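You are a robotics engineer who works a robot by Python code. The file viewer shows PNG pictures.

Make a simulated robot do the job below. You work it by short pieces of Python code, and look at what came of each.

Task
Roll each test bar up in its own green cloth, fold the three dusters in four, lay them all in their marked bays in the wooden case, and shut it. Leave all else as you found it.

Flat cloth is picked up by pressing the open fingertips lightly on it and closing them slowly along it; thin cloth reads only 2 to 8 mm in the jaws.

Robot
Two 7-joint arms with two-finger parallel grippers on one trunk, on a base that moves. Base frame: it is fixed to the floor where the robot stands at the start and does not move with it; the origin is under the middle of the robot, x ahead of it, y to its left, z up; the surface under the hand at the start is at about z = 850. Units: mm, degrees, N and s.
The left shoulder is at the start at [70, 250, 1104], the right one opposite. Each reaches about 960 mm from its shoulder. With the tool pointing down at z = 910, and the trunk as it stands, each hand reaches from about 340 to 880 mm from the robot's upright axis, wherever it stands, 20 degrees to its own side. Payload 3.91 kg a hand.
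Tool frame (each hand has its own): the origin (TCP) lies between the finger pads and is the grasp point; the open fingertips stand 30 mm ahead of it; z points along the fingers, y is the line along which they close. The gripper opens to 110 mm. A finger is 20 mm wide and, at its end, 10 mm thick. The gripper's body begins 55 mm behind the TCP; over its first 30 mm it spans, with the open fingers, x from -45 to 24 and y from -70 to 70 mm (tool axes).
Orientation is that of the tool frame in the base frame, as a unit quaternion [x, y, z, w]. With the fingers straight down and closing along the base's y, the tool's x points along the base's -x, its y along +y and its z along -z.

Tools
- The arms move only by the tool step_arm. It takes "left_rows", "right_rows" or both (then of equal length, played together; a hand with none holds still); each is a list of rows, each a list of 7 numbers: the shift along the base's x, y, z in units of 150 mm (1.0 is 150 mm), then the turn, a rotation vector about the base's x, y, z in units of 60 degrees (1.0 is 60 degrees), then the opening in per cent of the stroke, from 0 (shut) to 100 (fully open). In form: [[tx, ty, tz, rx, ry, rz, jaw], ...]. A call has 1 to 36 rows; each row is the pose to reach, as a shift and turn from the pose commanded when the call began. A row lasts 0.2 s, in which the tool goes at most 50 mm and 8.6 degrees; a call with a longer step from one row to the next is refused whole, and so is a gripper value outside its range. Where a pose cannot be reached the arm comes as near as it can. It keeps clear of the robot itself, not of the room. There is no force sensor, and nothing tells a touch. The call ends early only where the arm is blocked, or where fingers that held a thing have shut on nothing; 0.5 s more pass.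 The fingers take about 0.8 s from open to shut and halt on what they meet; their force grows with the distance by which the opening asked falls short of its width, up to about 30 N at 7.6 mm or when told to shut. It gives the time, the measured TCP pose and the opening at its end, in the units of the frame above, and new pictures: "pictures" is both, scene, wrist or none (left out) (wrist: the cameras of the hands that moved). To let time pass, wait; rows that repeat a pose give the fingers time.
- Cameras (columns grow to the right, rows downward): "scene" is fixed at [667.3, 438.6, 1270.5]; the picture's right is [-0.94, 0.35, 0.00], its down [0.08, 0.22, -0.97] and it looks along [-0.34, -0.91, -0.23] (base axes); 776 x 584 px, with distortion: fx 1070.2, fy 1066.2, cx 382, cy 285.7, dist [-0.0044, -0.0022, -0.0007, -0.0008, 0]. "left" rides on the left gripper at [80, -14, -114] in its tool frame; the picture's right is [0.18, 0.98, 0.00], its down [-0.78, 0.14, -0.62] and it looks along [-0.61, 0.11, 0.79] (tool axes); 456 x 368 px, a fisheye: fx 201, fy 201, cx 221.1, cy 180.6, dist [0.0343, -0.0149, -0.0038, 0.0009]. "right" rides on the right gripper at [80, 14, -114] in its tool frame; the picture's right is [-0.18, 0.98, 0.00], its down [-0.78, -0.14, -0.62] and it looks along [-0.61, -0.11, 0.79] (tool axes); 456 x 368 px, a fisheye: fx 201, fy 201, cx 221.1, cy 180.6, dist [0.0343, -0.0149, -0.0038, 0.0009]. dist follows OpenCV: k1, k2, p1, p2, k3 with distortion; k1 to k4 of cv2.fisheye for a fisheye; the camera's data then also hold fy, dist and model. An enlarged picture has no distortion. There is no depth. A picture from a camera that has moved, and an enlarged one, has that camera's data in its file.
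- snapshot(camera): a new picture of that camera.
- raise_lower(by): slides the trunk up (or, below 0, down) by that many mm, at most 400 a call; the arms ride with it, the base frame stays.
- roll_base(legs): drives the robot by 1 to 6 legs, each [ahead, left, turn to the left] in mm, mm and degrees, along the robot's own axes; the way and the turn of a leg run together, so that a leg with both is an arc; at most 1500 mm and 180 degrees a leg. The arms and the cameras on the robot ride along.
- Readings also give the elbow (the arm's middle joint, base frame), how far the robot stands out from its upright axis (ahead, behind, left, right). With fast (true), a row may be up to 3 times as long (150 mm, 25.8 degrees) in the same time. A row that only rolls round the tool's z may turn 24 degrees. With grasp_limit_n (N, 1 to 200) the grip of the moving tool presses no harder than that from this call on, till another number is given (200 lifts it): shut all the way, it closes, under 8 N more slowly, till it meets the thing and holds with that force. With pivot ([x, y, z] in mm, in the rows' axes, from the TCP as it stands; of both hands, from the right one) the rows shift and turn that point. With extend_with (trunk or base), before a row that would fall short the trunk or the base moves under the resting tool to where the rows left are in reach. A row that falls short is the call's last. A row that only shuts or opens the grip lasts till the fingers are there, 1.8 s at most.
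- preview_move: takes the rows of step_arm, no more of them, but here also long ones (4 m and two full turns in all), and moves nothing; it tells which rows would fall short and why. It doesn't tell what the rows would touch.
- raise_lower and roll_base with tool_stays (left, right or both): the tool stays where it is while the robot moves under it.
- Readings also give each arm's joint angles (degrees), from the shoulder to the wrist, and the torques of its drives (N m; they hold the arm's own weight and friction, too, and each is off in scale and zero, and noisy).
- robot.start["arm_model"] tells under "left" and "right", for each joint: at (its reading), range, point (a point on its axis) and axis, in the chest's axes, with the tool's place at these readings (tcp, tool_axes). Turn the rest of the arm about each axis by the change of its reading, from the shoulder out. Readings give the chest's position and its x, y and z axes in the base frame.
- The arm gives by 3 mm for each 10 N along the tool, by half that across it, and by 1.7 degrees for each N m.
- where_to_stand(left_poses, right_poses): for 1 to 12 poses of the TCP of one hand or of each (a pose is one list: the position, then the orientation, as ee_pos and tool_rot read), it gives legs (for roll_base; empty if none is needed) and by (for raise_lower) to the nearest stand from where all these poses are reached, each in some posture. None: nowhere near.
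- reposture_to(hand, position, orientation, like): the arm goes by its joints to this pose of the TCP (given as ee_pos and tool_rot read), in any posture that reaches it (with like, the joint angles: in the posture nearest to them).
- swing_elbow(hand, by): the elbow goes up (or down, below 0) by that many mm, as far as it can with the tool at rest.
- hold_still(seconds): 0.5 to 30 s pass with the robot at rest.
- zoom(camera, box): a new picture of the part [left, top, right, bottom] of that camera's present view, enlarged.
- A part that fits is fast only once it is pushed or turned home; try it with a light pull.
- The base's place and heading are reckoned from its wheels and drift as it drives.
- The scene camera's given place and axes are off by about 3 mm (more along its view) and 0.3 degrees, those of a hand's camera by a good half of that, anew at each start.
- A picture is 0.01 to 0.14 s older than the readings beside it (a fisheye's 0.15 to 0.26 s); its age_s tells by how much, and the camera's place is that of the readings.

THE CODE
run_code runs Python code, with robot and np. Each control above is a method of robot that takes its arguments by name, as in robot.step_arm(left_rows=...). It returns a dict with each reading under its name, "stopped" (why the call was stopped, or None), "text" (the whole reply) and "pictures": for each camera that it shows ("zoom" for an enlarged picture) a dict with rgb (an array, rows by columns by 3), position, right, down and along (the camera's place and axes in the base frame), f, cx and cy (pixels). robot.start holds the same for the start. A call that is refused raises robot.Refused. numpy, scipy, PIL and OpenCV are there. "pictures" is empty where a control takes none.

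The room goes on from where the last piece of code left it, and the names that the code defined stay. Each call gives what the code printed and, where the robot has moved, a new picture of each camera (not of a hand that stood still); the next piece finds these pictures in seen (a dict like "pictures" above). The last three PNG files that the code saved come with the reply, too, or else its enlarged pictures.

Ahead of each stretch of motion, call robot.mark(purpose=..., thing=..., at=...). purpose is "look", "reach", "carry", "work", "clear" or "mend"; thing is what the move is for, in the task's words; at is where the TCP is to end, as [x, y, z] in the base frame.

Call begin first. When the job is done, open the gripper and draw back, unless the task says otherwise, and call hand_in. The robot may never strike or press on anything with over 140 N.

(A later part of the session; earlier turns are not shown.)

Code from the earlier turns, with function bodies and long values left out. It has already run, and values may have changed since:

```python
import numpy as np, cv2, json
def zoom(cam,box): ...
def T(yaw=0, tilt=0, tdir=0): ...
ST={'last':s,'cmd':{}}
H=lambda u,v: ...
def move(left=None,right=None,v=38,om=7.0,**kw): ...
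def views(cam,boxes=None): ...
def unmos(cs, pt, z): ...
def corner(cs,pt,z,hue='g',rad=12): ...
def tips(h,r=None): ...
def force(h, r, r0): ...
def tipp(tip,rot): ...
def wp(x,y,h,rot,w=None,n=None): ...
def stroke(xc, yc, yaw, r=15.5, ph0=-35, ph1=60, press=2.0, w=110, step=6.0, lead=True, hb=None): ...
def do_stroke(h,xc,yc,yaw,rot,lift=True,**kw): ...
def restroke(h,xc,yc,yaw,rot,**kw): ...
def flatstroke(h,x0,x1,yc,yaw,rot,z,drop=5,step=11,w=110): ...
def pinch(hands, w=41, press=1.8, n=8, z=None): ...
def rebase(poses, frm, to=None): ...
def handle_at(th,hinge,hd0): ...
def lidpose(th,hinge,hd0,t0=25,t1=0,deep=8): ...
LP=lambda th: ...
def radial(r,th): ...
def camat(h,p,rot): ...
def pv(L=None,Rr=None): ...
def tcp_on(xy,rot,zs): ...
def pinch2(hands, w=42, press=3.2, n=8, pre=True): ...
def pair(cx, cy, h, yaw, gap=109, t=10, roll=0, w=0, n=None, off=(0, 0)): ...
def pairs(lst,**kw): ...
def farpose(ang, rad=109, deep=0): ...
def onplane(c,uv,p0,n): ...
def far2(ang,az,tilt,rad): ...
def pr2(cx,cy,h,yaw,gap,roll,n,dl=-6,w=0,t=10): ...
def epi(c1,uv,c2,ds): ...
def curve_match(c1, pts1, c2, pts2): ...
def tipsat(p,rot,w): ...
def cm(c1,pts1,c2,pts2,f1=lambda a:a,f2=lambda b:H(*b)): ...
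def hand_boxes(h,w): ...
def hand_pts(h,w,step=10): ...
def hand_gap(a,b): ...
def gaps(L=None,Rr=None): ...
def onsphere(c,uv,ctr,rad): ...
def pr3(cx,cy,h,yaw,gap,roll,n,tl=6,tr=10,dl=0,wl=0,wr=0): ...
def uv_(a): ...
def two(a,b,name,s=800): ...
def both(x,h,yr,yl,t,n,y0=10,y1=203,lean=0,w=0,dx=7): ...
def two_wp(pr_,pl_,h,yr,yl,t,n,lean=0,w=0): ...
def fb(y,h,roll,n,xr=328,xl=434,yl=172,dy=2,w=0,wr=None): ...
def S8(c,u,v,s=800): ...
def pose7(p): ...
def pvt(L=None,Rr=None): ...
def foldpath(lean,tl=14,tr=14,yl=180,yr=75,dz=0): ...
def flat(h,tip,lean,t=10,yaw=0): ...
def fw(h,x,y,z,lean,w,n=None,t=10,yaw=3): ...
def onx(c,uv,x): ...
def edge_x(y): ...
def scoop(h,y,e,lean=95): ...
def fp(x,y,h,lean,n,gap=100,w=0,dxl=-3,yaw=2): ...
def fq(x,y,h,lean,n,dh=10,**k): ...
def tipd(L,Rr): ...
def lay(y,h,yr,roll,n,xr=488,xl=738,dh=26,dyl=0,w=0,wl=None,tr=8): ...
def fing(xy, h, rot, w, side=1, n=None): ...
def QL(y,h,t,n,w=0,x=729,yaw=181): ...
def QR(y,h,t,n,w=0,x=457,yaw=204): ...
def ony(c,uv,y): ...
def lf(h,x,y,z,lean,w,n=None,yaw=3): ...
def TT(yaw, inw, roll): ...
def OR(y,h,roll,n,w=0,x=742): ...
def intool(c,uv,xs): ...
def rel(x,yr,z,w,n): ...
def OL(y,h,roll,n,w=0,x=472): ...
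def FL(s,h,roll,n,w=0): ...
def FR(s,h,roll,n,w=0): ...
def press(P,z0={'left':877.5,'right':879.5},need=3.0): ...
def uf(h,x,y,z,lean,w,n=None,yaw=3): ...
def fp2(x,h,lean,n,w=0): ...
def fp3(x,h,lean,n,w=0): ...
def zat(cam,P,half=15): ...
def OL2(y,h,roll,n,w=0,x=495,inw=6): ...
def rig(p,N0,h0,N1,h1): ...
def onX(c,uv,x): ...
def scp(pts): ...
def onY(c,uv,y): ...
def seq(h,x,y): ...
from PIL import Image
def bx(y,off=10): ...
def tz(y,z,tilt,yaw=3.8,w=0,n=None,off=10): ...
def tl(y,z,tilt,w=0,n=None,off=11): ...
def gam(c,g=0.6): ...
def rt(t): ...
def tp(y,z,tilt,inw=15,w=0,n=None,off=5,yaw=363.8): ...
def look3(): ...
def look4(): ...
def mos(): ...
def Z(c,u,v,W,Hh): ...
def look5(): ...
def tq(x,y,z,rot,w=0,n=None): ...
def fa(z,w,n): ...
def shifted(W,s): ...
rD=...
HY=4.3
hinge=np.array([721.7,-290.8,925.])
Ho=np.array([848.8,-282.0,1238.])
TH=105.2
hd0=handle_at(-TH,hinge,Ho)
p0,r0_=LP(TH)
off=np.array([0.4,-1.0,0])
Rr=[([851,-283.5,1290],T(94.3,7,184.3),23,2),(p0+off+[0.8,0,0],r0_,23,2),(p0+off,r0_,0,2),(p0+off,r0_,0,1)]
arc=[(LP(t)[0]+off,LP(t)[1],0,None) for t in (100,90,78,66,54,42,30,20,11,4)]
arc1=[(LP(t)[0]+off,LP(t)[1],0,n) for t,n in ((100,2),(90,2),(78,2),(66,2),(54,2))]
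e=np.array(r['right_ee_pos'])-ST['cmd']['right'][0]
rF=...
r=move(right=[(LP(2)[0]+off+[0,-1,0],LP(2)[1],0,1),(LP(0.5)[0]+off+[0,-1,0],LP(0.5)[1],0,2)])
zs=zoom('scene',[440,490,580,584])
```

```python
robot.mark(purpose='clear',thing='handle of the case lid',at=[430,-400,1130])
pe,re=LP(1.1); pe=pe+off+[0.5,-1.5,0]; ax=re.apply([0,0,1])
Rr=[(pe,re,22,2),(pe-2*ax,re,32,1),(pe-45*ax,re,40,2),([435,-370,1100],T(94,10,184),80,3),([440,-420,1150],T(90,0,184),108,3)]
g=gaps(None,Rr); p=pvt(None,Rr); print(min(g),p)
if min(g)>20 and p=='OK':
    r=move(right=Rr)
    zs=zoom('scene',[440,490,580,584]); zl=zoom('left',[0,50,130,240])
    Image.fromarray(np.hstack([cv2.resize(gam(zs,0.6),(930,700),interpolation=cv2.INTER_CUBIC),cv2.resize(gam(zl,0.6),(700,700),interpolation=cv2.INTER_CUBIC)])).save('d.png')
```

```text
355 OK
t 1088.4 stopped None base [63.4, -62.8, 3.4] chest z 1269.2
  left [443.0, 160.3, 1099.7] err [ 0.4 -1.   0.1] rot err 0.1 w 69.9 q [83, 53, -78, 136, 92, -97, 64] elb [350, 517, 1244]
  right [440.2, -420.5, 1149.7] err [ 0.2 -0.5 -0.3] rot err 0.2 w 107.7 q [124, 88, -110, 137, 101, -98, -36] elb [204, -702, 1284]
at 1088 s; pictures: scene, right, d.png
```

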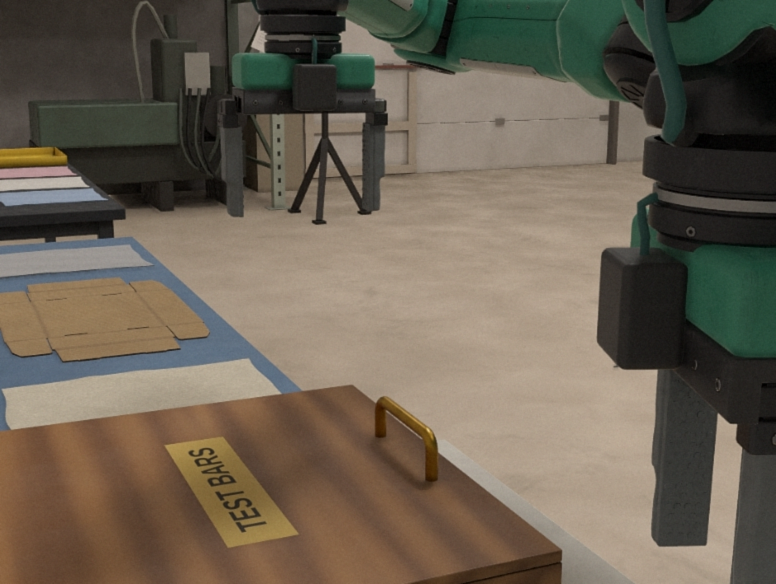

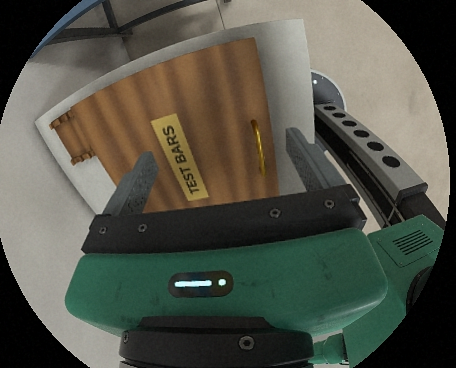

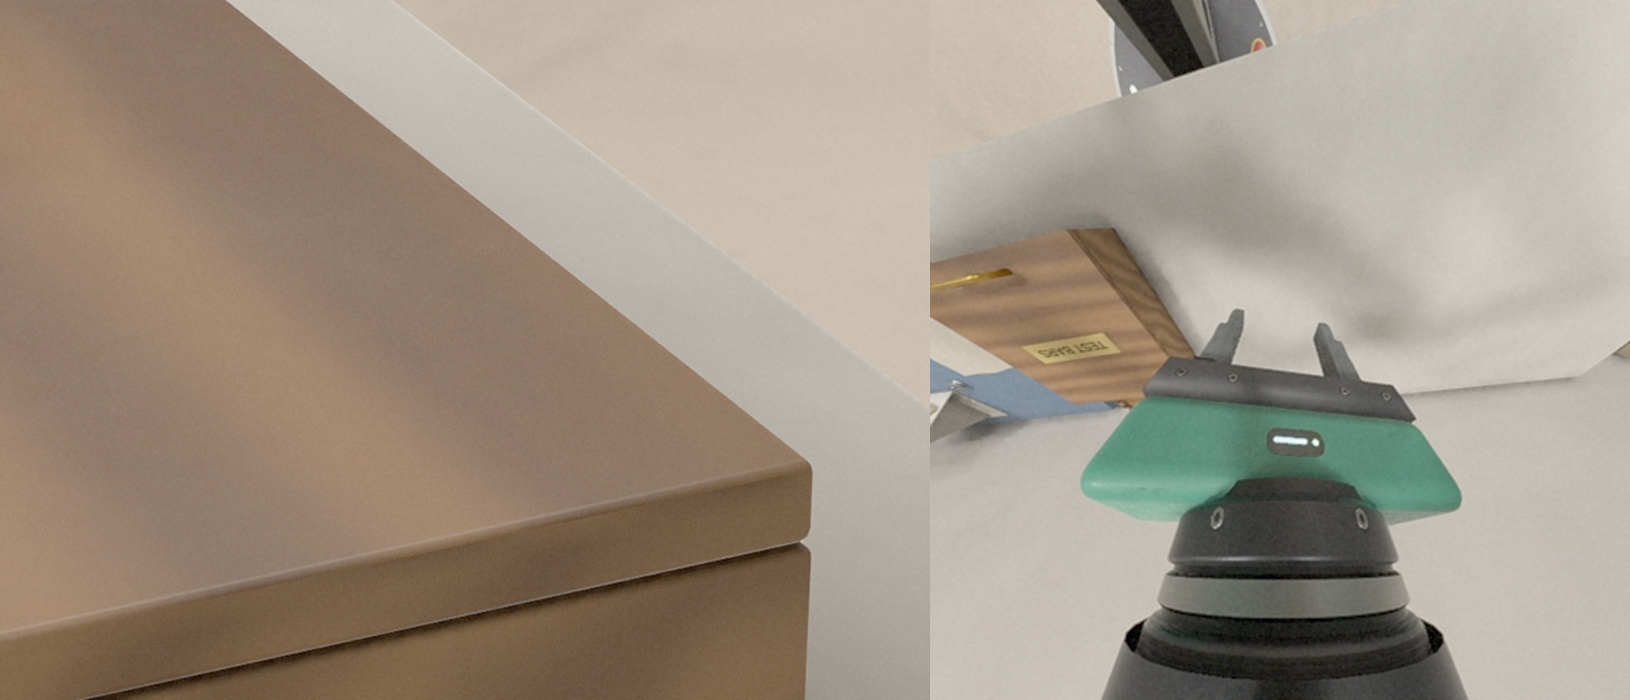

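```python
s0=robot.start['pictures']['scene']['rgb']; s1=robot.snapshot(camera='scene')['pictures']['scene']['rgb']
Image.fromarray(np.hstack([s0,s1])).save('cmp.png')
```

```text
at 1088 s; pictures: cmp.png
```

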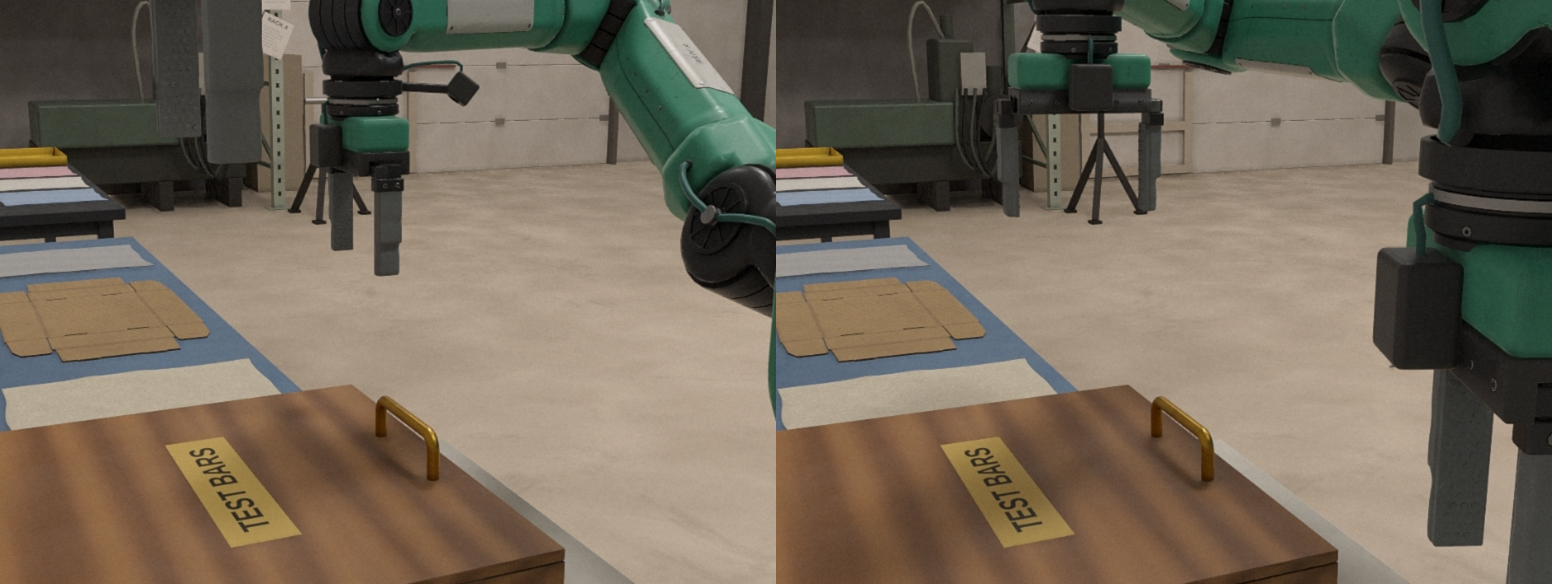

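Request:
hand_in()

```text
Handed in.
```

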